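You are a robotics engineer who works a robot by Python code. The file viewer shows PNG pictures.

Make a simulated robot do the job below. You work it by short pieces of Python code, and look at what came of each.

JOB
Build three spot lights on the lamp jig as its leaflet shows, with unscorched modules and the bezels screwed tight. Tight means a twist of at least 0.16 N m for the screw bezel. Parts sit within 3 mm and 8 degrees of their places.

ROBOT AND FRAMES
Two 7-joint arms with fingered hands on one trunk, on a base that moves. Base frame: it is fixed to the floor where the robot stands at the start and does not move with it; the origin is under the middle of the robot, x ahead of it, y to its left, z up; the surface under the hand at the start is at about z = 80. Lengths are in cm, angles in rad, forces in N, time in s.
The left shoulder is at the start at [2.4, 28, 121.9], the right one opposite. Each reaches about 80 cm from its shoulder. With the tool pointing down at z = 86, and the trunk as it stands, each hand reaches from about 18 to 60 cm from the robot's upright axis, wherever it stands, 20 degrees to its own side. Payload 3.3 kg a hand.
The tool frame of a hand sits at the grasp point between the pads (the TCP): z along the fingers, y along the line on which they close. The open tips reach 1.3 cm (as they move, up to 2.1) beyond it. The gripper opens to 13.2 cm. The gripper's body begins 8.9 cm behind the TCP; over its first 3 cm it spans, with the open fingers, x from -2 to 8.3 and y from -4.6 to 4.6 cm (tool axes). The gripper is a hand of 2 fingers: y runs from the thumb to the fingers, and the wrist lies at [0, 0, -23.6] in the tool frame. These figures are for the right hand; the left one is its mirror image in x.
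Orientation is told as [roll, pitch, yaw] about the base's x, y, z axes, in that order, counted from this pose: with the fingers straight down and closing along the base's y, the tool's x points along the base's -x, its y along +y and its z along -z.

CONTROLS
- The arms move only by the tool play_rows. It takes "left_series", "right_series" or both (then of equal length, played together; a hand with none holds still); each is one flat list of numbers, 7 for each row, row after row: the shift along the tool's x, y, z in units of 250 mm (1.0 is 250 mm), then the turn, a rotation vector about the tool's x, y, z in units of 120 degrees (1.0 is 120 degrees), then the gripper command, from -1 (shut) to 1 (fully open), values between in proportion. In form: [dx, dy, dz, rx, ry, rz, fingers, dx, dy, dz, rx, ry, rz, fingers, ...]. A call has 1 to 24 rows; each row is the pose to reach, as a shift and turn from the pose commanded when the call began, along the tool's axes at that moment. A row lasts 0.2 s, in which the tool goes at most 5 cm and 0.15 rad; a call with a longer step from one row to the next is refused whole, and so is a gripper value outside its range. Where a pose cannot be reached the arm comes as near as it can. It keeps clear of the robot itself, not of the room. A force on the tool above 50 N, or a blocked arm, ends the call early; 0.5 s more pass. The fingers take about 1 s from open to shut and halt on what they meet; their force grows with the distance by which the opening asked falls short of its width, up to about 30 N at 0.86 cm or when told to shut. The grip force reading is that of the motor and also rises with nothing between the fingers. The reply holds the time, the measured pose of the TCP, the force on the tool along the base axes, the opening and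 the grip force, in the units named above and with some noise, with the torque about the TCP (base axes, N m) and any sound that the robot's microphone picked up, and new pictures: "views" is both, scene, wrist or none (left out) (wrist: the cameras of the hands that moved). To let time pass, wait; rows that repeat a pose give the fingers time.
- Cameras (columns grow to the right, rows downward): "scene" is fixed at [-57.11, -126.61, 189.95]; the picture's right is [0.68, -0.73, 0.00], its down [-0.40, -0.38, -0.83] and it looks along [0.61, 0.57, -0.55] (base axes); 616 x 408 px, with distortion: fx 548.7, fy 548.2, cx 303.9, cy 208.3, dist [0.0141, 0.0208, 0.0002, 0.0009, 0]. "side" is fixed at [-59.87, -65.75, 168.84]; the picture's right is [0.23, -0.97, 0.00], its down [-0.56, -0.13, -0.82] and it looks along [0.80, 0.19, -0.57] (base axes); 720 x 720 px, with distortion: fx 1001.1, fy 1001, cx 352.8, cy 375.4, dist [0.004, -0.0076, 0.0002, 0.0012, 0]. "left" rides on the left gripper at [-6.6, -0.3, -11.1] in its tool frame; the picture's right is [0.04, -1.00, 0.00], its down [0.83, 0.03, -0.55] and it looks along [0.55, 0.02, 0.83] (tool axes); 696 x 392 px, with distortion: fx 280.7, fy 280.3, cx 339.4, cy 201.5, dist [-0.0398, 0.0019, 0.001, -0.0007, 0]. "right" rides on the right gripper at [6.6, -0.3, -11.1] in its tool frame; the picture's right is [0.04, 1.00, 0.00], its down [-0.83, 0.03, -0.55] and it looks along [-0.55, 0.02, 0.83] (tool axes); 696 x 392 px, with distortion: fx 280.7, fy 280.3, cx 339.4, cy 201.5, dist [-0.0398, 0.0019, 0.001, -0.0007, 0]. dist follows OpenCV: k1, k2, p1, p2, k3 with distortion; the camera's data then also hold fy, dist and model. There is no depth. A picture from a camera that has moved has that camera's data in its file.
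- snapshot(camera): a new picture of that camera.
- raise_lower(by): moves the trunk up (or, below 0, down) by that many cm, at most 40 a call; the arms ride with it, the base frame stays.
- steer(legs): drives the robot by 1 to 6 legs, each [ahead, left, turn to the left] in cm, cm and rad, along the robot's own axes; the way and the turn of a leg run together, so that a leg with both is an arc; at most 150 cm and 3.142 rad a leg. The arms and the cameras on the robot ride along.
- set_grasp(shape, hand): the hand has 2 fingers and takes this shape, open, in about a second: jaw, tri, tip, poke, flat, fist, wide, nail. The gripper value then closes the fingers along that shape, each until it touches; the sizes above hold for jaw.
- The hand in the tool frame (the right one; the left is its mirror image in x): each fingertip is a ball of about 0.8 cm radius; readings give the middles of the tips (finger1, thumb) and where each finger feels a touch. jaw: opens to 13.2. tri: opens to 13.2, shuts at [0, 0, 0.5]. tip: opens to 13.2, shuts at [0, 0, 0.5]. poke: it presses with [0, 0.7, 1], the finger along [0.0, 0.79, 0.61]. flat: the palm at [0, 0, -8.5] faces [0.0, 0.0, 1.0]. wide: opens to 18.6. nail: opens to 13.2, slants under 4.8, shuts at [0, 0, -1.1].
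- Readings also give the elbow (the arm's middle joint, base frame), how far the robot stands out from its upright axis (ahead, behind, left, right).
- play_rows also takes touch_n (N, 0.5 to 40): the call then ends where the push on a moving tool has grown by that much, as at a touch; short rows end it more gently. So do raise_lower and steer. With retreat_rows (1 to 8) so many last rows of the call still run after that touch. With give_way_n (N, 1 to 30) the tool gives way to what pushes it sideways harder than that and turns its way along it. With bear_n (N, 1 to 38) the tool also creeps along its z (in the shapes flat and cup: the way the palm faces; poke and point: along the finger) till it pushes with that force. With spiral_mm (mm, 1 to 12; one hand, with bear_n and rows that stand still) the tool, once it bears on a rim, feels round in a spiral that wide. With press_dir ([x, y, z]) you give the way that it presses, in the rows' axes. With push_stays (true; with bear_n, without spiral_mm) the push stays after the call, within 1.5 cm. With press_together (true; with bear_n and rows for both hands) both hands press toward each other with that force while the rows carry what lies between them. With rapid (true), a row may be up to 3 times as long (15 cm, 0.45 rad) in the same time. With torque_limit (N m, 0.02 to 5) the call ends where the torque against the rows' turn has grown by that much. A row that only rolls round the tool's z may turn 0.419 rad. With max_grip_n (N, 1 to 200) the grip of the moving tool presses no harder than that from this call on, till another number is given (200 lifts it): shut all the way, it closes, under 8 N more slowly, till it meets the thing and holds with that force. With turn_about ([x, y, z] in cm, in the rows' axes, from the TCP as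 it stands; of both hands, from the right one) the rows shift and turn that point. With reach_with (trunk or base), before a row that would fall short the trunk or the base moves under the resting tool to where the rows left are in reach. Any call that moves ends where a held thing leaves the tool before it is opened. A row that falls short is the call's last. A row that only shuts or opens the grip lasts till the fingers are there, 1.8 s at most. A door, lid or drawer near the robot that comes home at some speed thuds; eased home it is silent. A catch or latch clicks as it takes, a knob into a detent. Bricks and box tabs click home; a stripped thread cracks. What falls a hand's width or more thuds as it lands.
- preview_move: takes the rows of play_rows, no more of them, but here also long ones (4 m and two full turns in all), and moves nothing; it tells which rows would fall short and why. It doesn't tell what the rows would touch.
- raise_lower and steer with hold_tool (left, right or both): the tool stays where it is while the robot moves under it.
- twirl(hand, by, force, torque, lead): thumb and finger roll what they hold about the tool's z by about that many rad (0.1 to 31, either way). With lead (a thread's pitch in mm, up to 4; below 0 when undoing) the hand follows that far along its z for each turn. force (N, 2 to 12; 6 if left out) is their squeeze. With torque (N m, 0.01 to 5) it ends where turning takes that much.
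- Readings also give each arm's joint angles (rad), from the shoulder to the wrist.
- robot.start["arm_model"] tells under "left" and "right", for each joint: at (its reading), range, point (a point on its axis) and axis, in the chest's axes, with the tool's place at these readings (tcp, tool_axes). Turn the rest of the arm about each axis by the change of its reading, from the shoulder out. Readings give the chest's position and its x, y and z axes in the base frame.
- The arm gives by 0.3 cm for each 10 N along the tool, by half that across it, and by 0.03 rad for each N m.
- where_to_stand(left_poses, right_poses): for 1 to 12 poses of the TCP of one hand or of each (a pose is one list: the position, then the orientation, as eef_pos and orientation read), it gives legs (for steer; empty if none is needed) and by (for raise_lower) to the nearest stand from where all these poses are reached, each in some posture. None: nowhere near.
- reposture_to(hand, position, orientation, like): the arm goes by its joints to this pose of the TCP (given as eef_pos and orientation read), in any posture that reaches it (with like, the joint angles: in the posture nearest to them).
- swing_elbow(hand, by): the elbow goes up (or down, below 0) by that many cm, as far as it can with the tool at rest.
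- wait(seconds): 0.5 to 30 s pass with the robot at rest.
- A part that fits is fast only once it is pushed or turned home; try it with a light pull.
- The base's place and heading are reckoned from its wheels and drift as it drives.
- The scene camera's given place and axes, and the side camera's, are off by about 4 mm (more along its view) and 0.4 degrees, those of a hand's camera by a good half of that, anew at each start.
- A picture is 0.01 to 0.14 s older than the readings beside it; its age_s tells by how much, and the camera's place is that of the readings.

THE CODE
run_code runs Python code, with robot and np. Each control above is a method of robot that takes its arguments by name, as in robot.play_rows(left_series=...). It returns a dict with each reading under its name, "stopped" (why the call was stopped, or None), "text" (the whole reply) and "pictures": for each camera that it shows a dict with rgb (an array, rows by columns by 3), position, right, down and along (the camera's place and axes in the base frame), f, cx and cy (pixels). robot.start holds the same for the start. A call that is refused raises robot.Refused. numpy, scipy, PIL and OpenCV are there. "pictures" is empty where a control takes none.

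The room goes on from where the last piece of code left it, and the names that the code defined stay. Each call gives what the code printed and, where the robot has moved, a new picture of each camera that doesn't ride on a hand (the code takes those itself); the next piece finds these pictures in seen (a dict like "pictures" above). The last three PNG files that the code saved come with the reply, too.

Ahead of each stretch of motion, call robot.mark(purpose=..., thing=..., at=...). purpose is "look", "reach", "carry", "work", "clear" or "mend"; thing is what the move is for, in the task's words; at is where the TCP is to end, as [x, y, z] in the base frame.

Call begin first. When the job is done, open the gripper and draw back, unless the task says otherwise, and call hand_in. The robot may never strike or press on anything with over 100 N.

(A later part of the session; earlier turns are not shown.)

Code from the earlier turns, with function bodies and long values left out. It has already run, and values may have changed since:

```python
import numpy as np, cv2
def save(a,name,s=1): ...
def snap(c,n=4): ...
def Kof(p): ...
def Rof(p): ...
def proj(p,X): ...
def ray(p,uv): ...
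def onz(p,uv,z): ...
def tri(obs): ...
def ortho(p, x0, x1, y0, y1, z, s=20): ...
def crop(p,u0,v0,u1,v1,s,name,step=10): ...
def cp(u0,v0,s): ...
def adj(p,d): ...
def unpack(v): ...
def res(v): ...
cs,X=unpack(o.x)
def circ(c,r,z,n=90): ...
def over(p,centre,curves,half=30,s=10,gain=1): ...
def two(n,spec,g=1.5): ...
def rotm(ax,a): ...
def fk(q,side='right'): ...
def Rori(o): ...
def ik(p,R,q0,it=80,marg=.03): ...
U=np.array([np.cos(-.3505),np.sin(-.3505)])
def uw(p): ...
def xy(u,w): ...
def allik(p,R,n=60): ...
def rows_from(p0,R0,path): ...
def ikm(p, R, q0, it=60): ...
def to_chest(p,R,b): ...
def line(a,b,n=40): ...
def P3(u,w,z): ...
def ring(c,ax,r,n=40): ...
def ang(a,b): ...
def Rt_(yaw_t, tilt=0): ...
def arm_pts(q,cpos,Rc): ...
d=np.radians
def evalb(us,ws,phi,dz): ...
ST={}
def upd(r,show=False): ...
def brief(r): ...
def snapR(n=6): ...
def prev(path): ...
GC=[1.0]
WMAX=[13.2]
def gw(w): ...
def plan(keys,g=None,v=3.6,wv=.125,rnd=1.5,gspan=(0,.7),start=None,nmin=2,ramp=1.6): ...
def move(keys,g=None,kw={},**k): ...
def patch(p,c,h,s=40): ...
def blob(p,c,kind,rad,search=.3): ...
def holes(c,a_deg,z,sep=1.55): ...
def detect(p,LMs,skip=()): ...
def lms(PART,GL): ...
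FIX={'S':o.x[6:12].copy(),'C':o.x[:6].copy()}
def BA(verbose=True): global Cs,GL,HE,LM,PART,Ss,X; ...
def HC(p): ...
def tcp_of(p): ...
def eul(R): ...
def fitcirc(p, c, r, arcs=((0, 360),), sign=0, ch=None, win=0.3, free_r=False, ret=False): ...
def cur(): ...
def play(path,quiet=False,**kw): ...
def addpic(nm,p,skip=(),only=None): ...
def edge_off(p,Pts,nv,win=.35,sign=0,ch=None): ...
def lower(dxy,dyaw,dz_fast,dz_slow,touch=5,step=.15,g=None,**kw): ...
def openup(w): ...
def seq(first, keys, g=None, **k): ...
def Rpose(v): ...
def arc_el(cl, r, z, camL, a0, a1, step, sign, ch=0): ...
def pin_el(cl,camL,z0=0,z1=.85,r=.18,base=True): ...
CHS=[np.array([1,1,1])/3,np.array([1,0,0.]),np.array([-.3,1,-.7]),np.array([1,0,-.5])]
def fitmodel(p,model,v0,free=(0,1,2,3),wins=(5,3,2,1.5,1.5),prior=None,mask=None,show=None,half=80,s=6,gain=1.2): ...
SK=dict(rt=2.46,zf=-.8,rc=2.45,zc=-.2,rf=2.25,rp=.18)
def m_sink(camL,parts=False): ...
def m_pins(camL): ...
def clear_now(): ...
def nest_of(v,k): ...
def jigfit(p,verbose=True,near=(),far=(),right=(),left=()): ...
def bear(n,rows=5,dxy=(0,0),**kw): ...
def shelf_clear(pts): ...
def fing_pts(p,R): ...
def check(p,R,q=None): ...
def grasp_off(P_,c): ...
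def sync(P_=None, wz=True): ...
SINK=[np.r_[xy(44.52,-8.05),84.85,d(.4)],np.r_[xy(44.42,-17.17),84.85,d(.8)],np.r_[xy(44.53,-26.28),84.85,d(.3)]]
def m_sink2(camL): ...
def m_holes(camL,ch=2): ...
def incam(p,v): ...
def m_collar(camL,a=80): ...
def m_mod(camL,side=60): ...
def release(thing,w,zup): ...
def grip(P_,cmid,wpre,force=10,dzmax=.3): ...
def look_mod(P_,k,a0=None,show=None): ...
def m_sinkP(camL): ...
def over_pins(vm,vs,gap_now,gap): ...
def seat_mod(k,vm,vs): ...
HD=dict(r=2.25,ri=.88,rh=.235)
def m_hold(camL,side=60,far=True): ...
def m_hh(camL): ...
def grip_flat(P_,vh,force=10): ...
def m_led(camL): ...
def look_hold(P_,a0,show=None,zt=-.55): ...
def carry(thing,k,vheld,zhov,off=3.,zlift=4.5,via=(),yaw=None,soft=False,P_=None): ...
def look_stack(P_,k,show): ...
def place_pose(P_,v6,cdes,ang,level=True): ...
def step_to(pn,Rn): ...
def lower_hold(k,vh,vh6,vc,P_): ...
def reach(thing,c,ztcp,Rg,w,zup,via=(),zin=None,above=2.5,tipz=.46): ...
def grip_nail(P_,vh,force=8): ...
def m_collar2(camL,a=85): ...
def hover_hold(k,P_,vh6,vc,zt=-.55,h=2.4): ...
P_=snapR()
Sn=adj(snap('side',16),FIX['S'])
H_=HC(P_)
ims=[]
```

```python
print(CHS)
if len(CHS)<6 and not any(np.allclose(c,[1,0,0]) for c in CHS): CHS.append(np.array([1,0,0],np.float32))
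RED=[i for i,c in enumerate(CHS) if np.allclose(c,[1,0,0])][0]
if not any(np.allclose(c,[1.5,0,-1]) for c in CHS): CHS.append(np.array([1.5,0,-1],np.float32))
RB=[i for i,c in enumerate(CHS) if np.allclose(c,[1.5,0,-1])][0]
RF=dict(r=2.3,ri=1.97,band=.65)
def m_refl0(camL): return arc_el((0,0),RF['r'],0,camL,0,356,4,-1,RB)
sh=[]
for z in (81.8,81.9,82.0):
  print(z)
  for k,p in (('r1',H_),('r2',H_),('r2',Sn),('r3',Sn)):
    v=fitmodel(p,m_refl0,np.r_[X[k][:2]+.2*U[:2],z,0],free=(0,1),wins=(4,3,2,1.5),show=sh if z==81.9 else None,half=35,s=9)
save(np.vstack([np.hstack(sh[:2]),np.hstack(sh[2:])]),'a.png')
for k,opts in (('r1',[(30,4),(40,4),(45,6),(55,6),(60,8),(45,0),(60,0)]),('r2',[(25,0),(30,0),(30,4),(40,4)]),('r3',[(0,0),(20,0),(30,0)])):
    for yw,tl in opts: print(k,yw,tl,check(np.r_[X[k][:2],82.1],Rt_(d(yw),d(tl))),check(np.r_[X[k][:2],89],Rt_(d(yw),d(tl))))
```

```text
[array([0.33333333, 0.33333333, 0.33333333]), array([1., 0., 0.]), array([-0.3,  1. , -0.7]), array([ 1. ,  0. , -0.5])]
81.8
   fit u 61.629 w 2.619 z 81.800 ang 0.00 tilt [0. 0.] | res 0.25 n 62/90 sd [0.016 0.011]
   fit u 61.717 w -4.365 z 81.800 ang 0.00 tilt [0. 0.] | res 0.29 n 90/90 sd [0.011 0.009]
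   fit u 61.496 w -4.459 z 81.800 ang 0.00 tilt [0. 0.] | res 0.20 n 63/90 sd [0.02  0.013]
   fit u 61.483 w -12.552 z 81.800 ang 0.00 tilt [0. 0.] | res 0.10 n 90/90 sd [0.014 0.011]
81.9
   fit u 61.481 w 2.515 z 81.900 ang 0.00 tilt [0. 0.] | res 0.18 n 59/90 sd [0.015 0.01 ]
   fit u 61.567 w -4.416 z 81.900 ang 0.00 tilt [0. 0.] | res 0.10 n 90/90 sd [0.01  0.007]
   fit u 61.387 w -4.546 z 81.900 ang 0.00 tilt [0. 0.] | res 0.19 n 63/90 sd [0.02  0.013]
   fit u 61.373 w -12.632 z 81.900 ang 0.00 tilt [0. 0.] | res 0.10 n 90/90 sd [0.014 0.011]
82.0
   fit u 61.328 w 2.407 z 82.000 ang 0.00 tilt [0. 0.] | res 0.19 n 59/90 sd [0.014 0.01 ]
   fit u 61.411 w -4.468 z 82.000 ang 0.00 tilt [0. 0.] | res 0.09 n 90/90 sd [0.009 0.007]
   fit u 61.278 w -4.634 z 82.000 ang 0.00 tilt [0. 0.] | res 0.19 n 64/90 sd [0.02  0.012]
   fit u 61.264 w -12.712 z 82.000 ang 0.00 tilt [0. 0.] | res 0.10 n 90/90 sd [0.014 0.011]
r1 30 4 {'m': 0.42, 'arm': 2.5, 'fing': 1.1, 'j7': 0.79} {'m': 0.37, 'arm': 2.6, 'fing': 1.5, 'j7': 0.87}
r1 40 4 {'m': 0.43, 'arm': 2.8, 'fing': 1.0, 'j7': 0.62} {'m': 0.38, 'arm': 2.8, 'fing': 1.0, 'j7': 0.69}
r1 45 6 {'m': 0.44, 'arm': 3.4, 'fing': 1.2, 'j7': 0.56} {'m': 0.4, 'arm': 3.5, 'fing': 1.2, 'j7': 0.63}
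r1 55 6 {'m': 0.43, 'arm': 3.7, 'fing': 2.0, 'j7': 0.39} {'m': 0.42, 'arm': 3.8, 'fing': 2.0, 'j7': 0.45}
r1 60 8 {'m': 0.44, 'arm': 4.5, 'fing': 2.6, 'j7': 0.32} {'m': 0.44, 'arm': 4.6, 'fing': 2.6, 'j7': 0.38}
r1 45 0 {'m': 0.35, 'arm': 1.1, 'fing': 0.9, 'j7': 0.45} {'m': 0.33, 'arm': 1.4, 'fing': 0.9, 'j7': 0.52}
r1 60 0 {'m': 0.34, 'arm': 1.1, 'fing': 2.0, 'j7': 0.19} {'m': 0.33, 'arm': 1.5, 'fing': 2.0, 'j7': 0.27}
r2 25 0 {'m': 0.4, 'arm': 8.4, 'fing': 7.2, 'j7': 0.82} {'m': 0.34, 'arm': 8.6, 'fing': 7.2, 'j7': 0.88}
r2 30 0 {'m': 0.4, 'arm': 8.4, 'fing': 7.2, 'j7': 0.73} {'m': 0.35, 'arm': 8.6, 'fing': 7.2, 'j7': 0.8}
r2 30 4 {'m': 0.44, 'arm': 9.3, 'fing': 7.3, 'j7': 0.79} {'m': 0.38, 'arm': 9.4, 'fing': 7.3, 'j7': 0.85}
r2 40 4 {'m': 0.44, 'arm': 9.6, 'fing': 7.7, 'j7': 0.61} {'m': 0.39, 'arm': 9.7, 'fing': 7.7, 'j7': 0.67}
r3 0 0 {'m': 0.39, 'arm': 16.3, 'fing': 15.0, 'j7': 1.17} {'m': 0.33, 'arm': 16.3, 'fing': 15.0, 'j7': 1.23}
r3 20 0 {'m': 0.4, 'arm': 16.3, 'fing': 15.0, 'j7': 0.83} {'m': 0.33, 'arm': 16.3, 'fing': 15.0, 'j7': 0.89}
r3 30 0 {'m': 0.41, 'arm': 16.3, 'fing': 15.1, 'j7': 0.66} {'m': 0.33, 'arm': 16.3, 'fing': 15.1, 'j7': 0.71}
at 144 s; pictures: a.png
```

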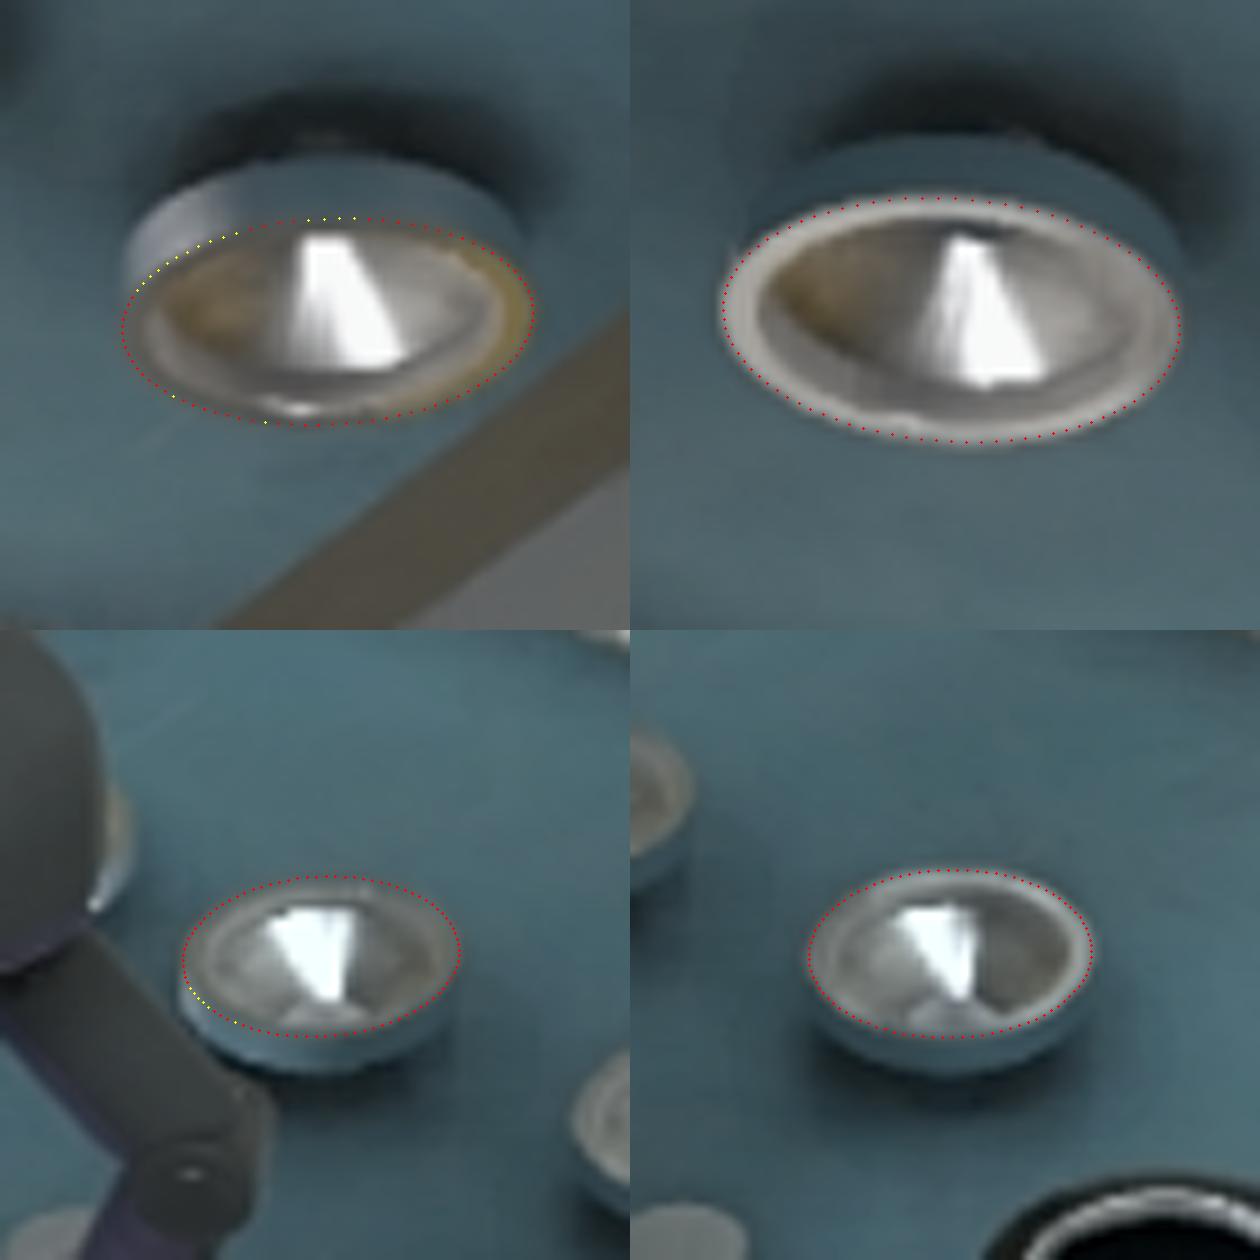

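```python
X['r1']=np.r_[xy(61.33,2.35),82.0]; X['r2']=np.r_[xy(61.37,-4.55),82.0]; X['r3']=np.r_[xy(61.36,-12.65),82.0]
release('holder',5.8,88.8)
Rg=Rt_(d(25),0); c=X['r3']; p0,R0_=cur()
robot.mark(purpose='reach',thing='reflector',at=[float(c[0]),float(c[1]),82.1])
path=plan([((p0[0],p0[1],88.8),R0_),(np.r_[c[:2]-.7*U[:2],88.2],Rg),(np.r_[c[:2],87.2],Rg)],rnd=1.,v=3.2)
t=prev(path); assert t.startswith('every'),t
r=play(path); assert not r['stopped']
r=upd(robot.set_grasp(shape='jaw',hand='right')); GC[0]=1.; brief(r)
path=plan([(np.r_[c[:2],82.15],Rg)],gw(6.2),v=1.1,gspan=(0,.55))
print([(round(p[2],1),round(g,2)) for p,_,g in path])
r=play(path); assert not r['stopped']
Ra=snapR(); save(Ra['rgb'],'a.png',2)
sh=[]; v=fitmodel(HC(Ra),m_refl0,np.r_[c,0],free=(0,1,2),show=sh,wins=(6,4,2,1.5)); save(sh[0],'b.png')
print(tcp_of(Ra)[0], grasp_off(Ra,v[:3]))
```

```text
>> ['right_mean force: [0.15, 0.14, 0.22]']
t 145.2 stop None p [39.33, -22.91, 85.61] o [0.046, -0.076, 0.161] F [0.0, -0.5, 0.2] T [-0.02, -0.02, -0.03] w 5.74 gf 0.1 
  q [1.826, 0.581, -2.162, 2.213, -1.025, -0.182, 1.424] tips [[-0.05, 3.67, -0.39], [0.02, -3.77, -0.44]]
  off [0.   0.   0.01] [0. 0. 0.]
t 147.3 stop None p [53.23, -33.0, 87.23] o [0.001, -0.005, 0.091] F [1.0, -0.8, -0.2] T [0.05, 0.01, 0.03] w 5.77 gf 0.1 
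  q [1.838, 0.599, -2.199, 1.457, -1.1, 0.248, 0.815] tips [[-0.05, 3.67, -0.39], [-0.03, -3.8, -0.4]]
  off [-0.06 -0.05  0.03] [ 0.001 -0.005  0.005]
t 148.2 stop None p [53.25, -32.99, 87.24] o [0.001, -0.007, 0.09] F [-0.1, -0.8, -0.3] T [0.0, 0.0, 0.02] w 13.1 gf 0.0 
  q [1.838, 0.599, -2.199, 1.461, -1.098, 0.244, 0.817] tips [[0.09, 7.33, 0.48], [0.03, -7.33, 0.45]]
[(np.float64(86.9), 0.72), (np.float64(86.1), 0.45), (np.float64(85.1), 0.17), (np.float64(84.2), -0.06), (np.float64(83.2), -0.06), (np.float64(82.4), -0.06), (np.float64(82.2), -0.06)]
t 150.0 stop None p [53.29, -32.88, 82.09] o [0.001, -0.003, 0.09] F [1.2, 0.2, 1.1] T [-0.01, 0.01, 0.02] w 6.24 gf 0.0 
  q [1.703, 0.567, -2.208, 1.37, -1.014, 0.197, 0.789] tips [[-0.01, 3.67, 0.53], [0.07, -4.27, 0.54]]
  off [ 0.    0.07 -0.06] [ 0.001 -0.003  0.004]
   fit u 61.498 w -12.551 z 81.841 ang 0.00 tilt [0. 0.] | res 0.10 n 90/90 sd [0.007 0.003 0.011]
[ 53.19222049 -32.71646629  82.09789716] [-0.23811179 -0.21146039 -0.20331   ]
at 150 s; pictures: scene, side, a.png, b.png
```

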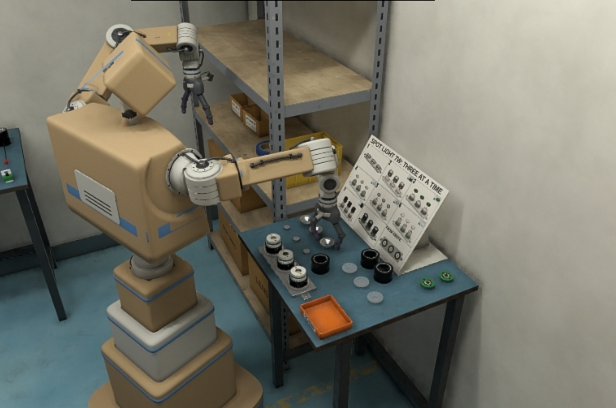

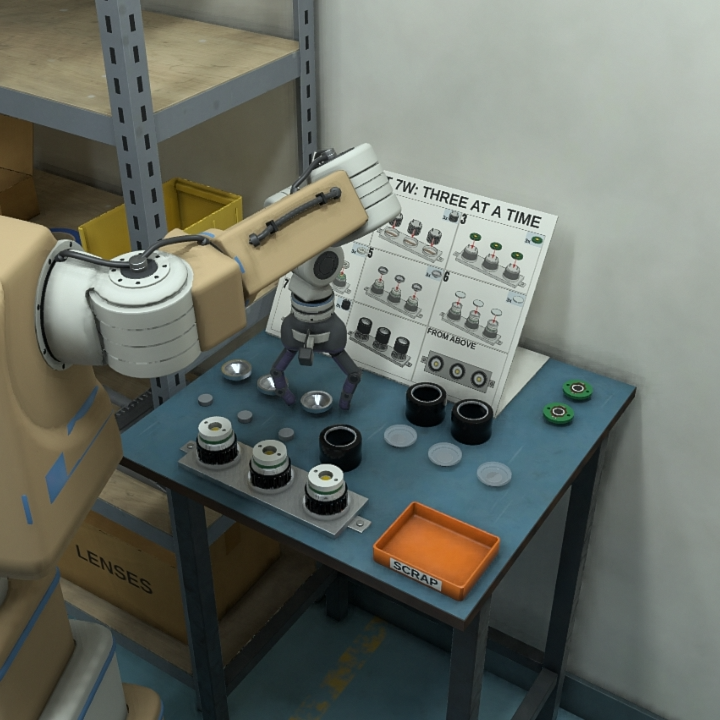

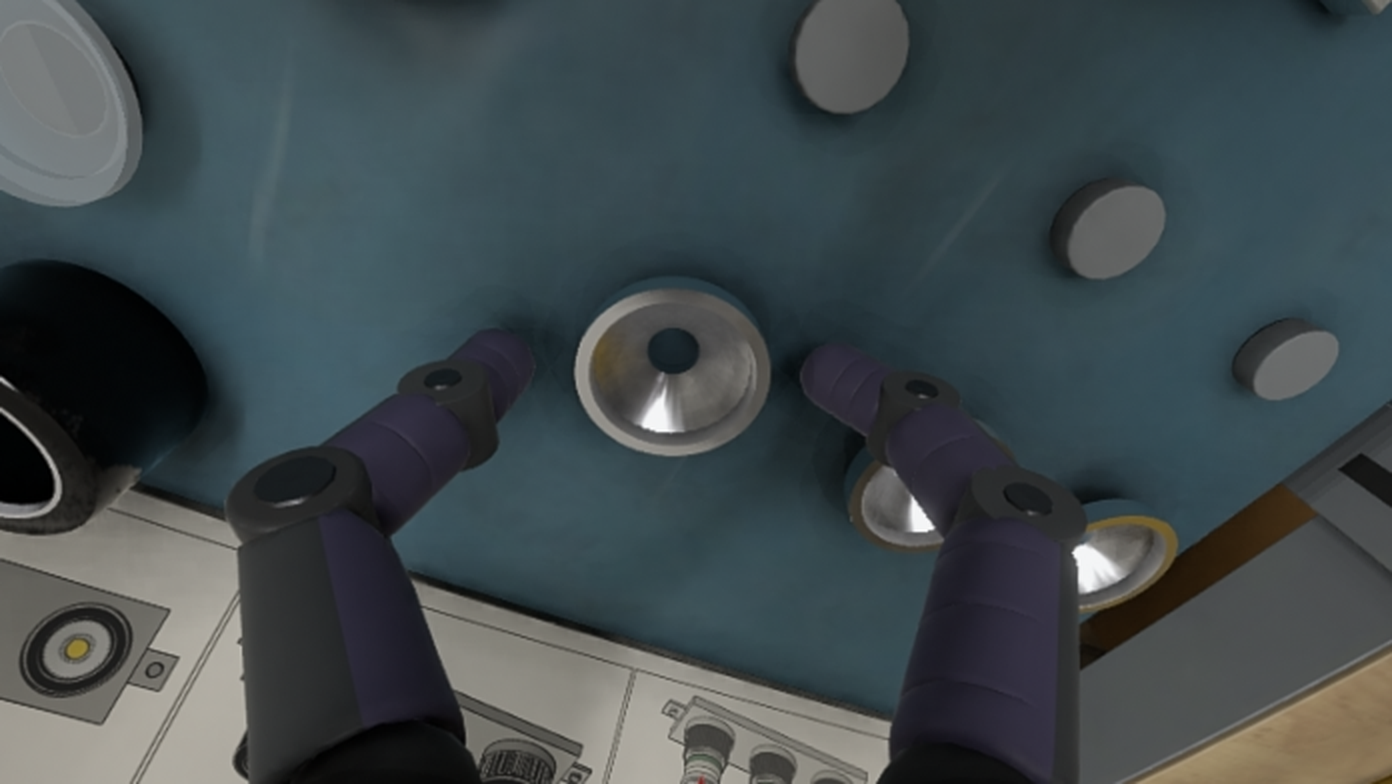

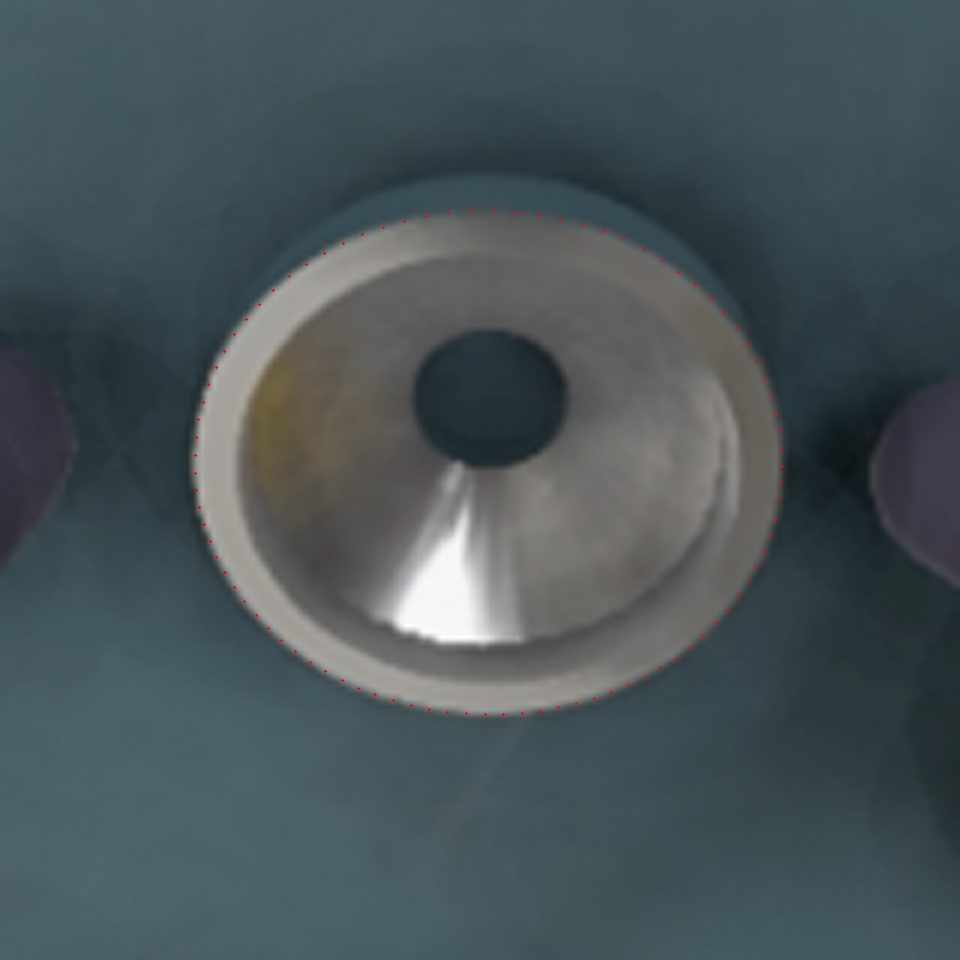

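```python
H_=HC(Ra)
for rr_,z in ((2.3,81.84),(2.28,81.93),(2.25,82.0)):
    RF['r']=rr_; v=fitmodel(H_,m_refl0,np.r_[c[:2],z,0],free=(0,1,2),wins=(6,4,2,1.5))
RF['r']=2.29
v=fitmodel(H_,m_refl0,np.r_[c[:2],81.9,0],free=(0,1,2),wins=(6,4,2,1.5))
print('inner',fitcirc(H_,v[:3],1.95,sign=1,arcs=((-90,90),),free_r=False,win=.2), v[:3])
for dz in (1.0,1.1,1.2,1.3,1.4):
    a=fitcirc(H_,v[:3]-[0,0,dz],.68,sign=1,free_r=True,win=.3,ch=(1,0,0)); print(dz,(a[0]-v[:3]).round(3),a[1:])
Rb=grip(Ra,v[:3]-[0,0,.35],5.3,force=8)
sh=[]; vb=fitmodel(HC(Rb),m_refl0,v[:4],free=(0,1,2),show=sh,wins=(6,4,2,1.5)); save(sh[0],'b.png'); print(grasp_off(Rb,vb[:3]))
```

```text
fit u 61.499 w -12.551 z 81.841 ang 0.00 tilt [0. 0.] | res 0.10 n 90/90 sd [0.007 0.003 0.011]
   fit u 61.445 w -12.578 z 81.939 ang 0.00 tilt [0. 0.] | res 0.10 n 90/90 sd [0.007 0.003 0.011]
   fit u 61.364 w -12.618 z 82.086 ang 0.00 tilt [0. 0.] | res 0.09 n 90/90 sd [0.007 0.003 0.011]
   fit u 61.471 w -12.565 z 81.890 ang 0.00 tilt [0. 0.] | res 0.10 n 90/90 sd [0.007 0.003 0.011]
inner (array([ 53.42261573, -32.9168157 ,  81.89034725]), 1.95, 0.00948669503306143) [ 53.41946696 -32.9080539   81.89034725]
1.0 [-0.217 -0.022 -1.   ] (np.float64(0.6494664216157768), 0.00023074164078328217)
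1.1 [-0.163 -0.016 -1.1  ] (np.float64(0.6549836447164853), 0.00023567107294908272)
1.2 [-0.109 -0.01  -1.2  ] (np.float64(0.659883475531886), 0.0005469778235390341)
1.3 [-0.055 -0.004 -1.3  ] (np.float64(0.6655116442450092), 0.0003200711729044534)
1.4 [-0.     0.002 -1.4  ] (np.float64(0.6708705078962637), 0.000331869653759739)
grasp offset (tool) [-0.21 -0.21  0.1 ]
  >> ['right_touch: [[0.08, 2.3, 0.53], [-0.06, -2.23, 0.36]]']
t 151.5 stop None p [53.56, -33.05, 82.09] o [0.001, -0.003, 0.09] F [0.0, -0.9, 0.3] T [0.0, -0.02, -0.01] w 4.06 gf 7.9 
  q [1.698, 0.564, -2.21, 1.351, -1.011, 0.204, 0.778] tips [[-0.01, 2.78, 0.49], [0.01, -2.77, 0.42]]
  off [0.05 0.09 0.04] [ 0.001 -0.003  0.004]
   fit u 61.529 w -12.541 z 81.975 ang 0.00 tilt [0. 0.] | res 0.09 n 79/90 sd [0.007 0.004 0.012]
[ 0.04908246 -0.04532511 -0.4714429 ]
at 152 s; pictures: scene, side, b.png
```

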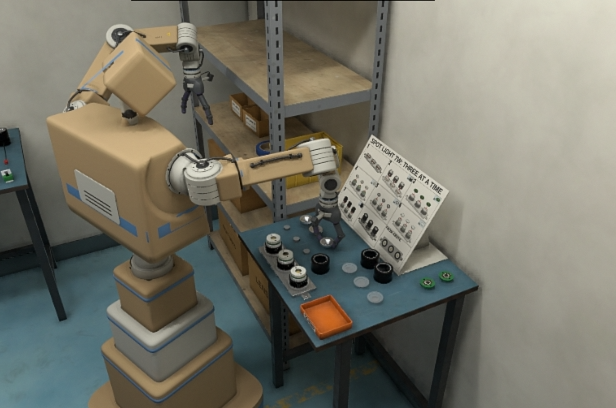

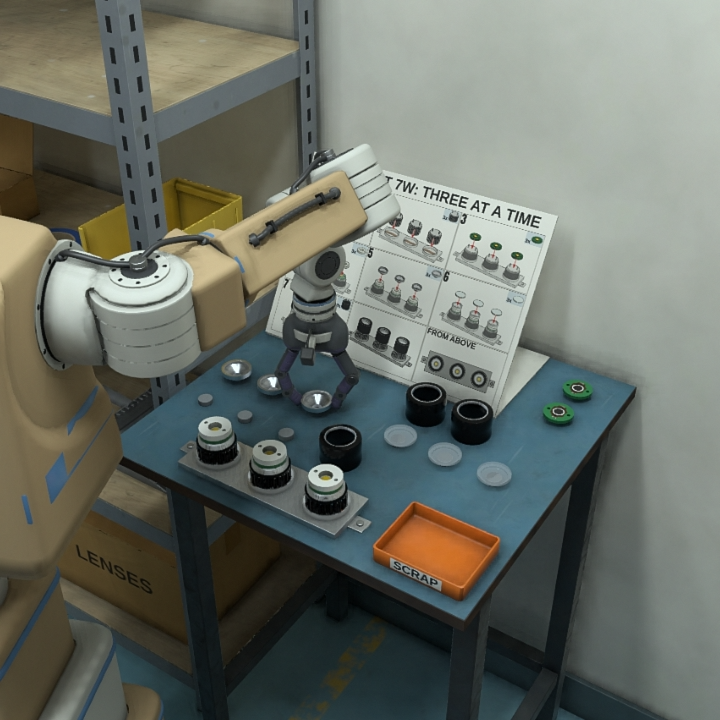

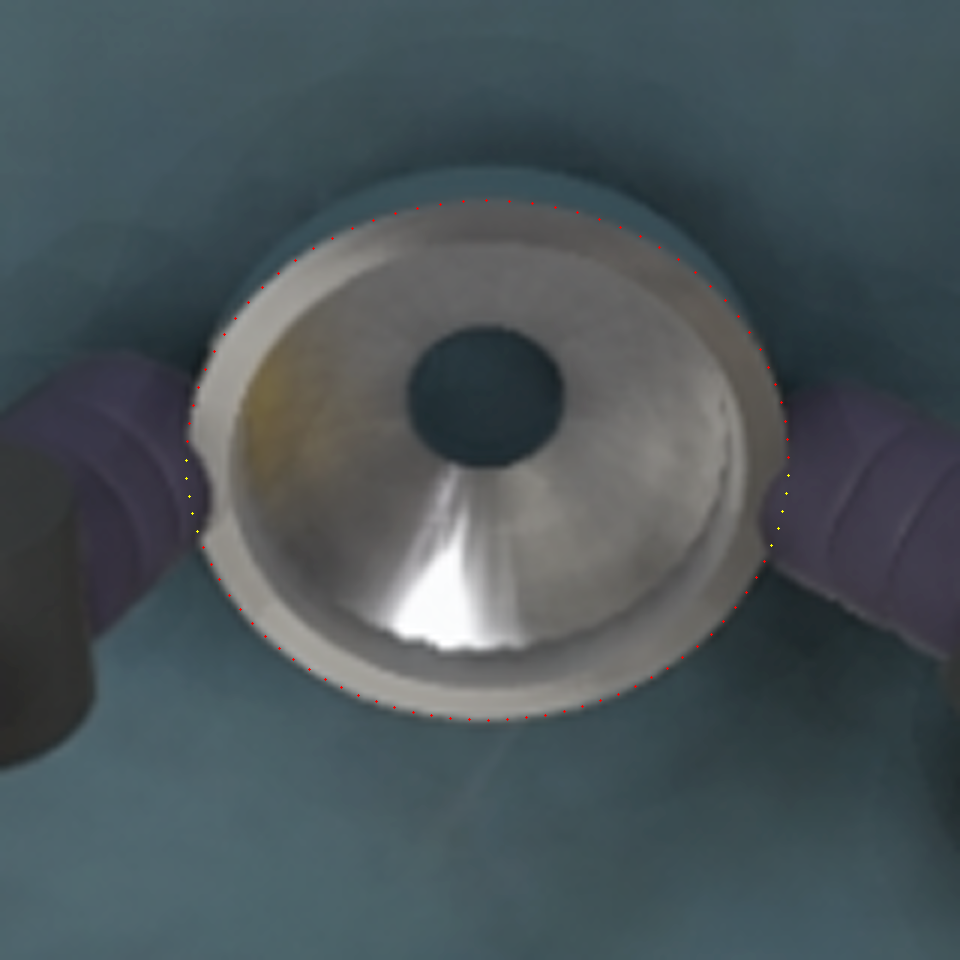

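```python
def m_refl(camL,side=68): 
    return arc_el((0,0),RF['r'],0,camL,-side,side,4,-1,RB)+arc_el((0,0),RF['r'],0,camL,180-side-15,180+side+15,4,-1,RB)+arc_el((0,0),.67,-1.4,camL,0,350,10,0,0)
sh=[]; vb=fitmodel(HC(Rb),m_refl,vb[:4],free=(0,1,2,4,5),show=sh,wins=(4,2,1.5))
Rc_=carry('reflector',2,vb,89.0,off=3.,zlift=5.,yaw=0.,soft=True,P_=Rb)
save(Rc_['rgb'],'a.png',2)
def held_guess(Pold,vold,Pnew):
    t0,R0a=tcp_of(Pold); t1,R1a=tcp_of(Pnew); Rr_=R1a@R0a.T; v=np.array(vold,float).copy(); v[:3]=t1+Rr_@(vold[:3]-t0)
    v[3]+=np.arctan2(Rr_[1,0],Rr_[0,0]); n=Rr_@Rpose(vold)[:,2]
    from scipy.optimize import least_squares
    v[4:]=least_squares(lambda a:Rpose(np.r_[v[:4],a])[:,2]-n,[0,0]).x
    return v
H_=HC(Rc_); sh=[]
vr=fitmodel(H_,m_refl,held_guess(Rb,vb,Rc_),free=(0,1,2,4,5),show=sh,wins=(4,3,2,1.5))
vh=fitmodel(H_,lambda cl:m_hold(cl,80,False),np.r_[SINK[2][:2],86.1,SINK[2][3]],free=(0,1,2,3),show=sh,wins=(5,3,2,1.5))
save(np.hstack(sh),'b.png'); print(grasp_off(Rc_,vr[:3]))
```

```text
fit u 61.535 w -12.536 z 81.961 ang 0.00 tilt [-0.3 -0.4] | res 0.10 n 112/113 sd [0.009 0.004 0.018 0.004 0.004]
  >> ['right_touch: [[0.03, 2.19, 0.48], [-0.01, -2.18, 0.62]]']
t 154.3 stop None p [35.79, -39.94, 88.93] o [0.003, -0.007, 0.089] F [0.1, -0.2, -0.4] T [0.02, 0.0, 0.0] w 4.02 gf 7.8 
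  q [2.04, 1.213, -2.217, 2.278, -1.297, -0.033, 0.969] tips [[-0.01, 2.78, 0.49], [0.01, -2.77, 0.42]]
  off [-0.04 -0.27 -0.07] [ 0.003 -0.007  0.003]
   fit u 47.296 w -25.137 z 88.858 ang 0.12 tilt [-0.5 -1. ] | res 0.09 n 79/113 sd [0.012 0.006 0.021 0.006 0.007]
   fit u 44.408 w -26.242 z 86.104 ang 0.71 tilt [0. 0.] | res 0.23 n 102/119 sd [0.005 0.003 0.023 0.004]
[ 0.04864418 -0.05062556 -0.44746218]
at 154 s; pictures: scene, side, a.png, b.png
```

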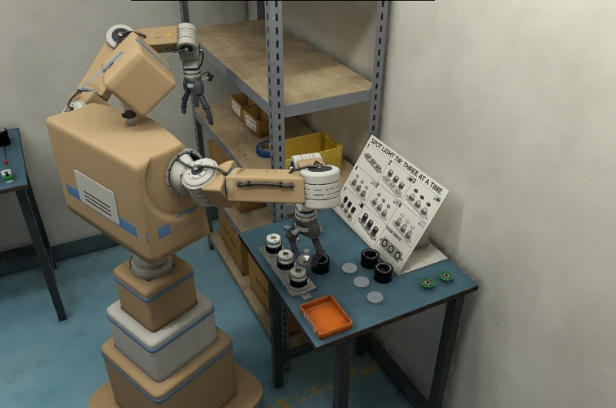

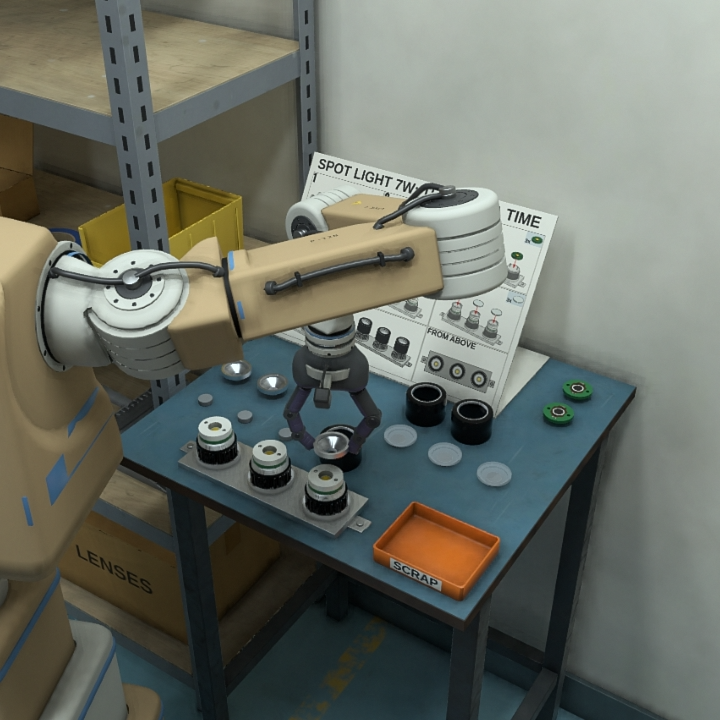

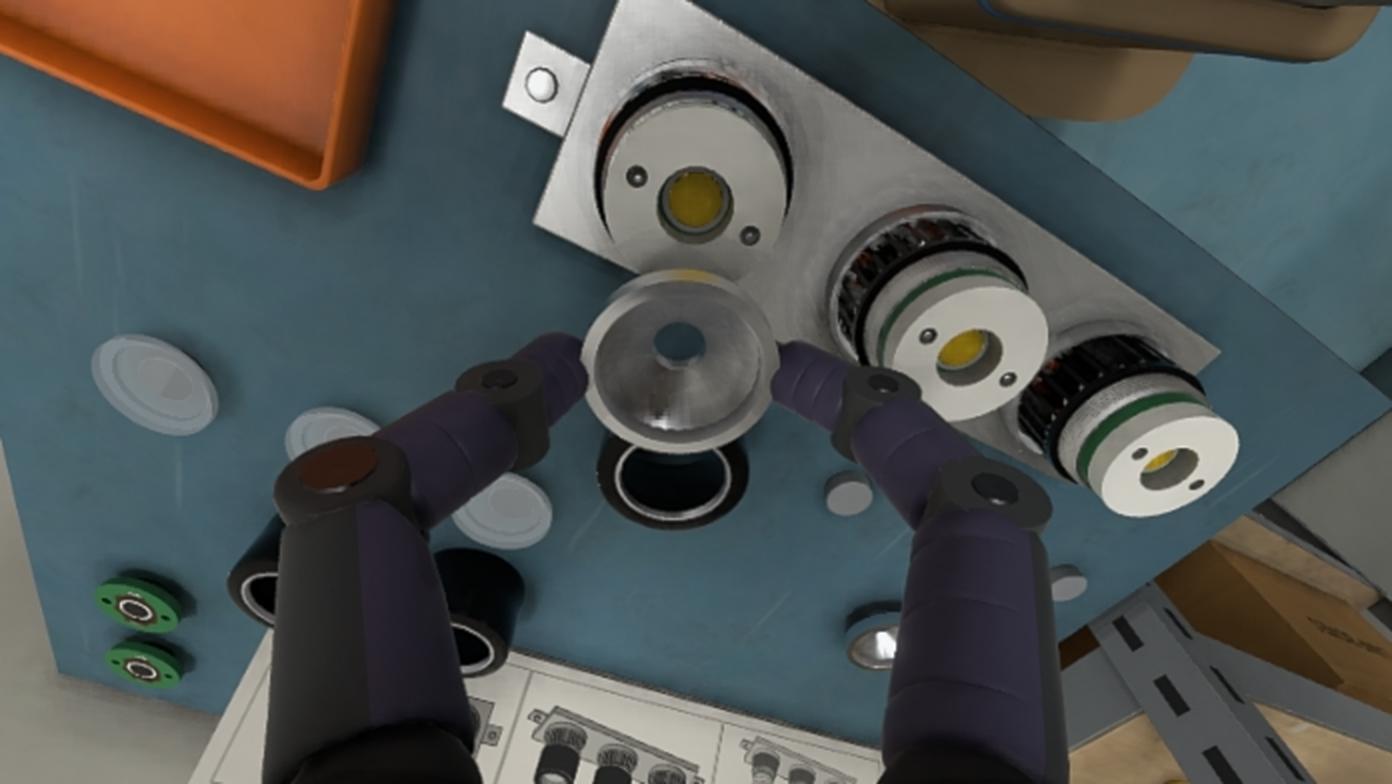

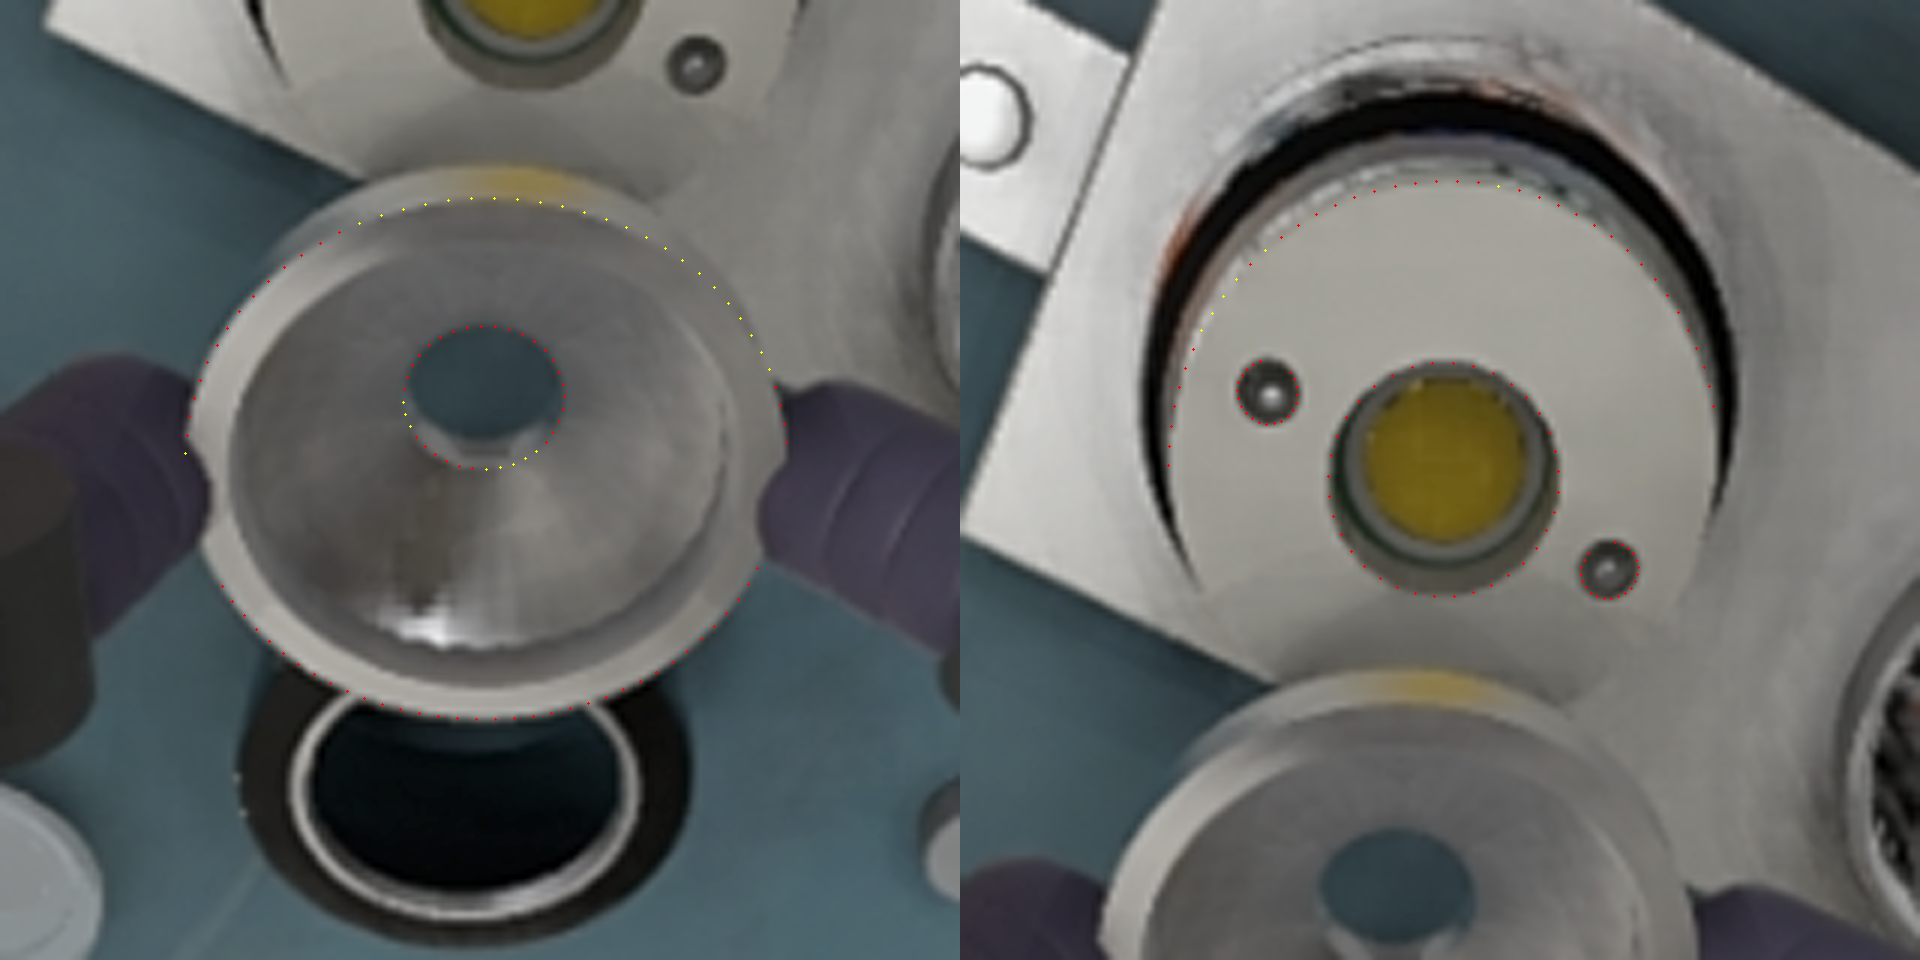

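```python
def foot(v,h=1.9): return v[:3]-h*Rpose(v)[:,2]
def m_hnear(camL,side=70): return arc_el((0,0),HD['r'],0,camL,180-side,180+side,4,-1)
vr=held_guess(Rb,vb,Rc_); print(uw(vr),vr[2],uw(foot(vr)))
vc=fitmodel(H_,lambda cl:m_collar(cl,75),np.r_[vh[:2],vh[2]-1.3,0],free=(0,1,2),prior={2:.1})
hoff=vh[:2]-vc[:2]; print('hole - collar',hoff.round(3), SK)
p0,R0_=cur(); pn=p0+(np.r_[vh[:2],vh[2]+.4]-foot(vr))
Rd=step_to(pn,R0_)
H_=HC(Rd); sh=[]
vr2=fitmodel(H_,m_refl,held_guess(Rb,vb,Rd),free=(0,1,2,4,5),show=sh,wins=(3,2,1.5))
vr=held_guess(Rb,vb,Rd)
vc2=fitmodel(H_,lambda cl:m_collar(cl,100),vc[:4],free=(0,1,2),prior={2:.05},show=sh)
save(np.hstack(sh),'b.png')
print('foot - hole',(foot(vr)[:2]-vc2[:2]-hoff).round(3),(foot(vr2)[:2]-vc2[:2]-hoff).round(3),'gap',foot(vr)[2]-vc2[2]-1.3)
```

```text
[ 47.29913312 -25.1274178 ] 88.86722608326643 [ 47.31633543 -25.13432117]
   fit u 44.486 w -26.185 z 84.724 ang 0.00 tilt [0. 0.] | res 0.10 n 48/53 sd [0.005 0.004 0.03 ]
hole - collar [-0.093 -0.026] {'rt': 2.42, 'zf': -0.93, 'rc': 2.335, 'zc': 0, 'rf': 2.325, 'rp': 0.195}
  >> ['right_touch: [[-0.03, 2.25, 0.46], [0.02, -2.18, 0.43]]']
t 156.3 stop None p [32.63, -39.86, 88.54] o [0.002, -0.003, 0.09] F [0.4, -0.9, 0.0] T [0.0, -0.01, 0.0] w 4.02 gf 8.3 
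  q [2.04, 1.288, -2.218, 2.4, -1.332, -0.08, 1.021] tips [[-0.01, 2.78, 0.49], [0.01, -2.77, 0.42]]
  off [-0.08 -0.15 -0.  ] [ 0.002 -0.003  0.004]
   fit u 44.176 w -26.239 z 88.569 ang 0.05 tilt [-0.5 -0.6] | res 0.09 n 88/113 sd [0.01  0.005 0.021 0.005 0.004]
   fit u 44.342 w -26.175 z 84.749 ang 0.00 tilt [0. 0.] | res 0.10 n 40/41 sd [0.011 0.006 0.045]
foot - hole [-0.079  0.02 ] [-0.072 -0.   ] gap 0.6307757410403496
at 156 s; pictures: scene, side, b.png
```

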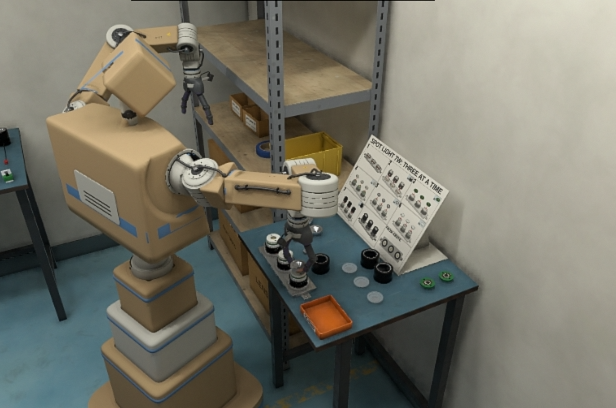

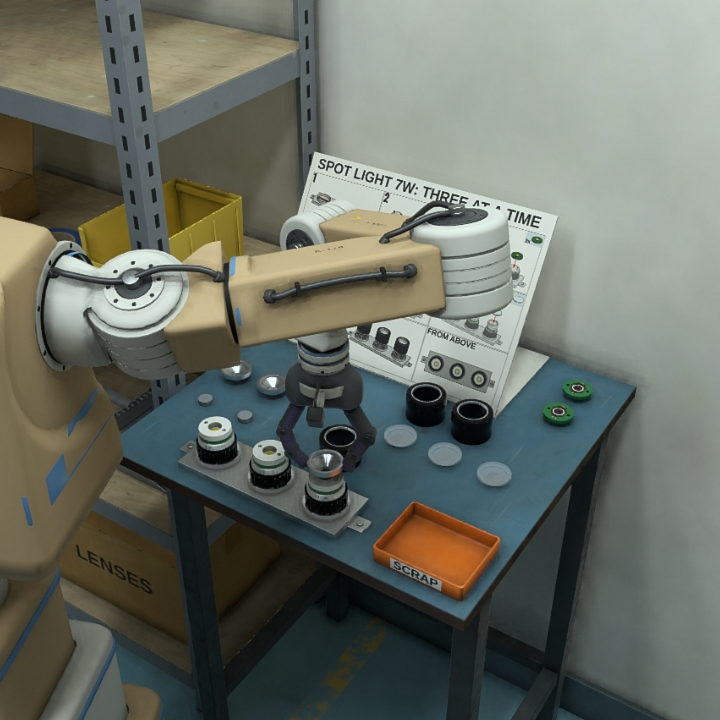

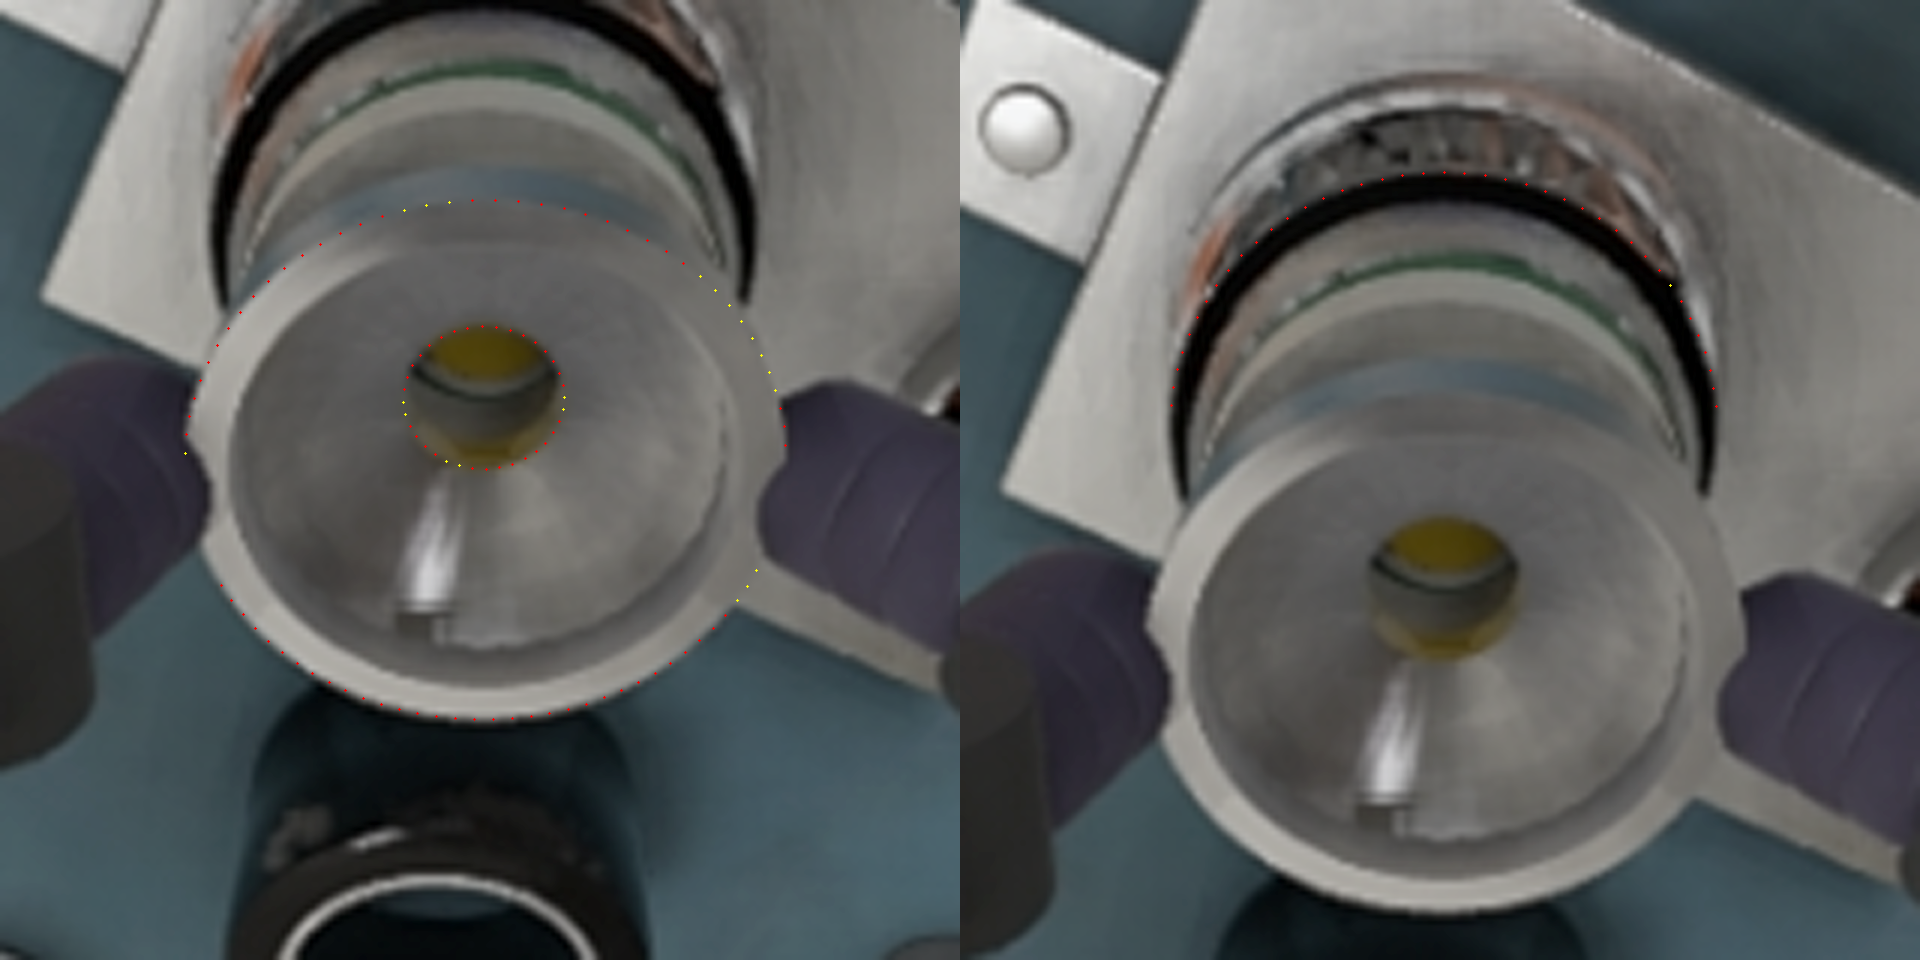

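```python
e=foot(vr)[:2]-vc2[:2]-hoff
r=lower(-e,0,.4,1.35,touch=3.)
Re=snapR(); H_=HC(Re); sh=[]
vr2=fitmodel(H_,m_refl,held_guess(Rb,vb,Re),free=(0,1,2,4,5),show=sh,wins=(4,3,2,1.5))
vc3=fitmodel(H_,lambda cl:m_collar(cl,100),vc2[:4],free=(0,1,2),prior={2:.05},show=sh)
save(np.hstack(sh),'b.png'); print('top over sink',vr2[2]-vc3[2],'foot - hole',(foot(vr2)[:2]-vc3[:2]-hoff).round(3),grasp_off(Re,vr2[:3]))
```

```text
>> ['right_touch: [[0.03, 2.21, 0.35], [0.01, -2.19, 0.46]]', "stopped in row 11 (right hand): the force on the tool changed by as much as was asked; the commanded pose now lies on the row's line, as far along as the tool got"]
t 159.0 stop stopped in row 11 (right hand): the force on the tool changed by as much as was asked; the commanded pose now lies on the row's line, as far along as the tool got p [32.84, -39.77, 87.37] o [0.002, -0.003, 0.09] F [-0.1, -1.1, 0.3] T [0.03, 0.0, 0.01] w 4.01 gf 8.6 
  q [1.991, 1.279, -2.229, 2.374, -1.293, -0.122, 1.0] tips [[-0.01, 2.78, 0.49], [0.01, -2.77, 0.42]]
  off [0. 0. 0.] [-0. -0.  0.]
   fit u 44.423 w -26.147 z 87.471 ang 0.05 tilt [-0.3  0.2] | res 0.10 n 89/113 sd [0.01  0.004 0.021 0.004 0.004]
   fit u 44.506 w -26.137 z 84.742 ang 0.00 tilt [0. 0.] | res 0.10 n 41/41 sd [0.01  0.006 0.042]
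top over sink 2.7295671402374637 foot - hole [0.002 0.039] [ 0.0393797  -0.04133351 -0.56391134]
at 159 s; pictures: scene, side, b.png
```

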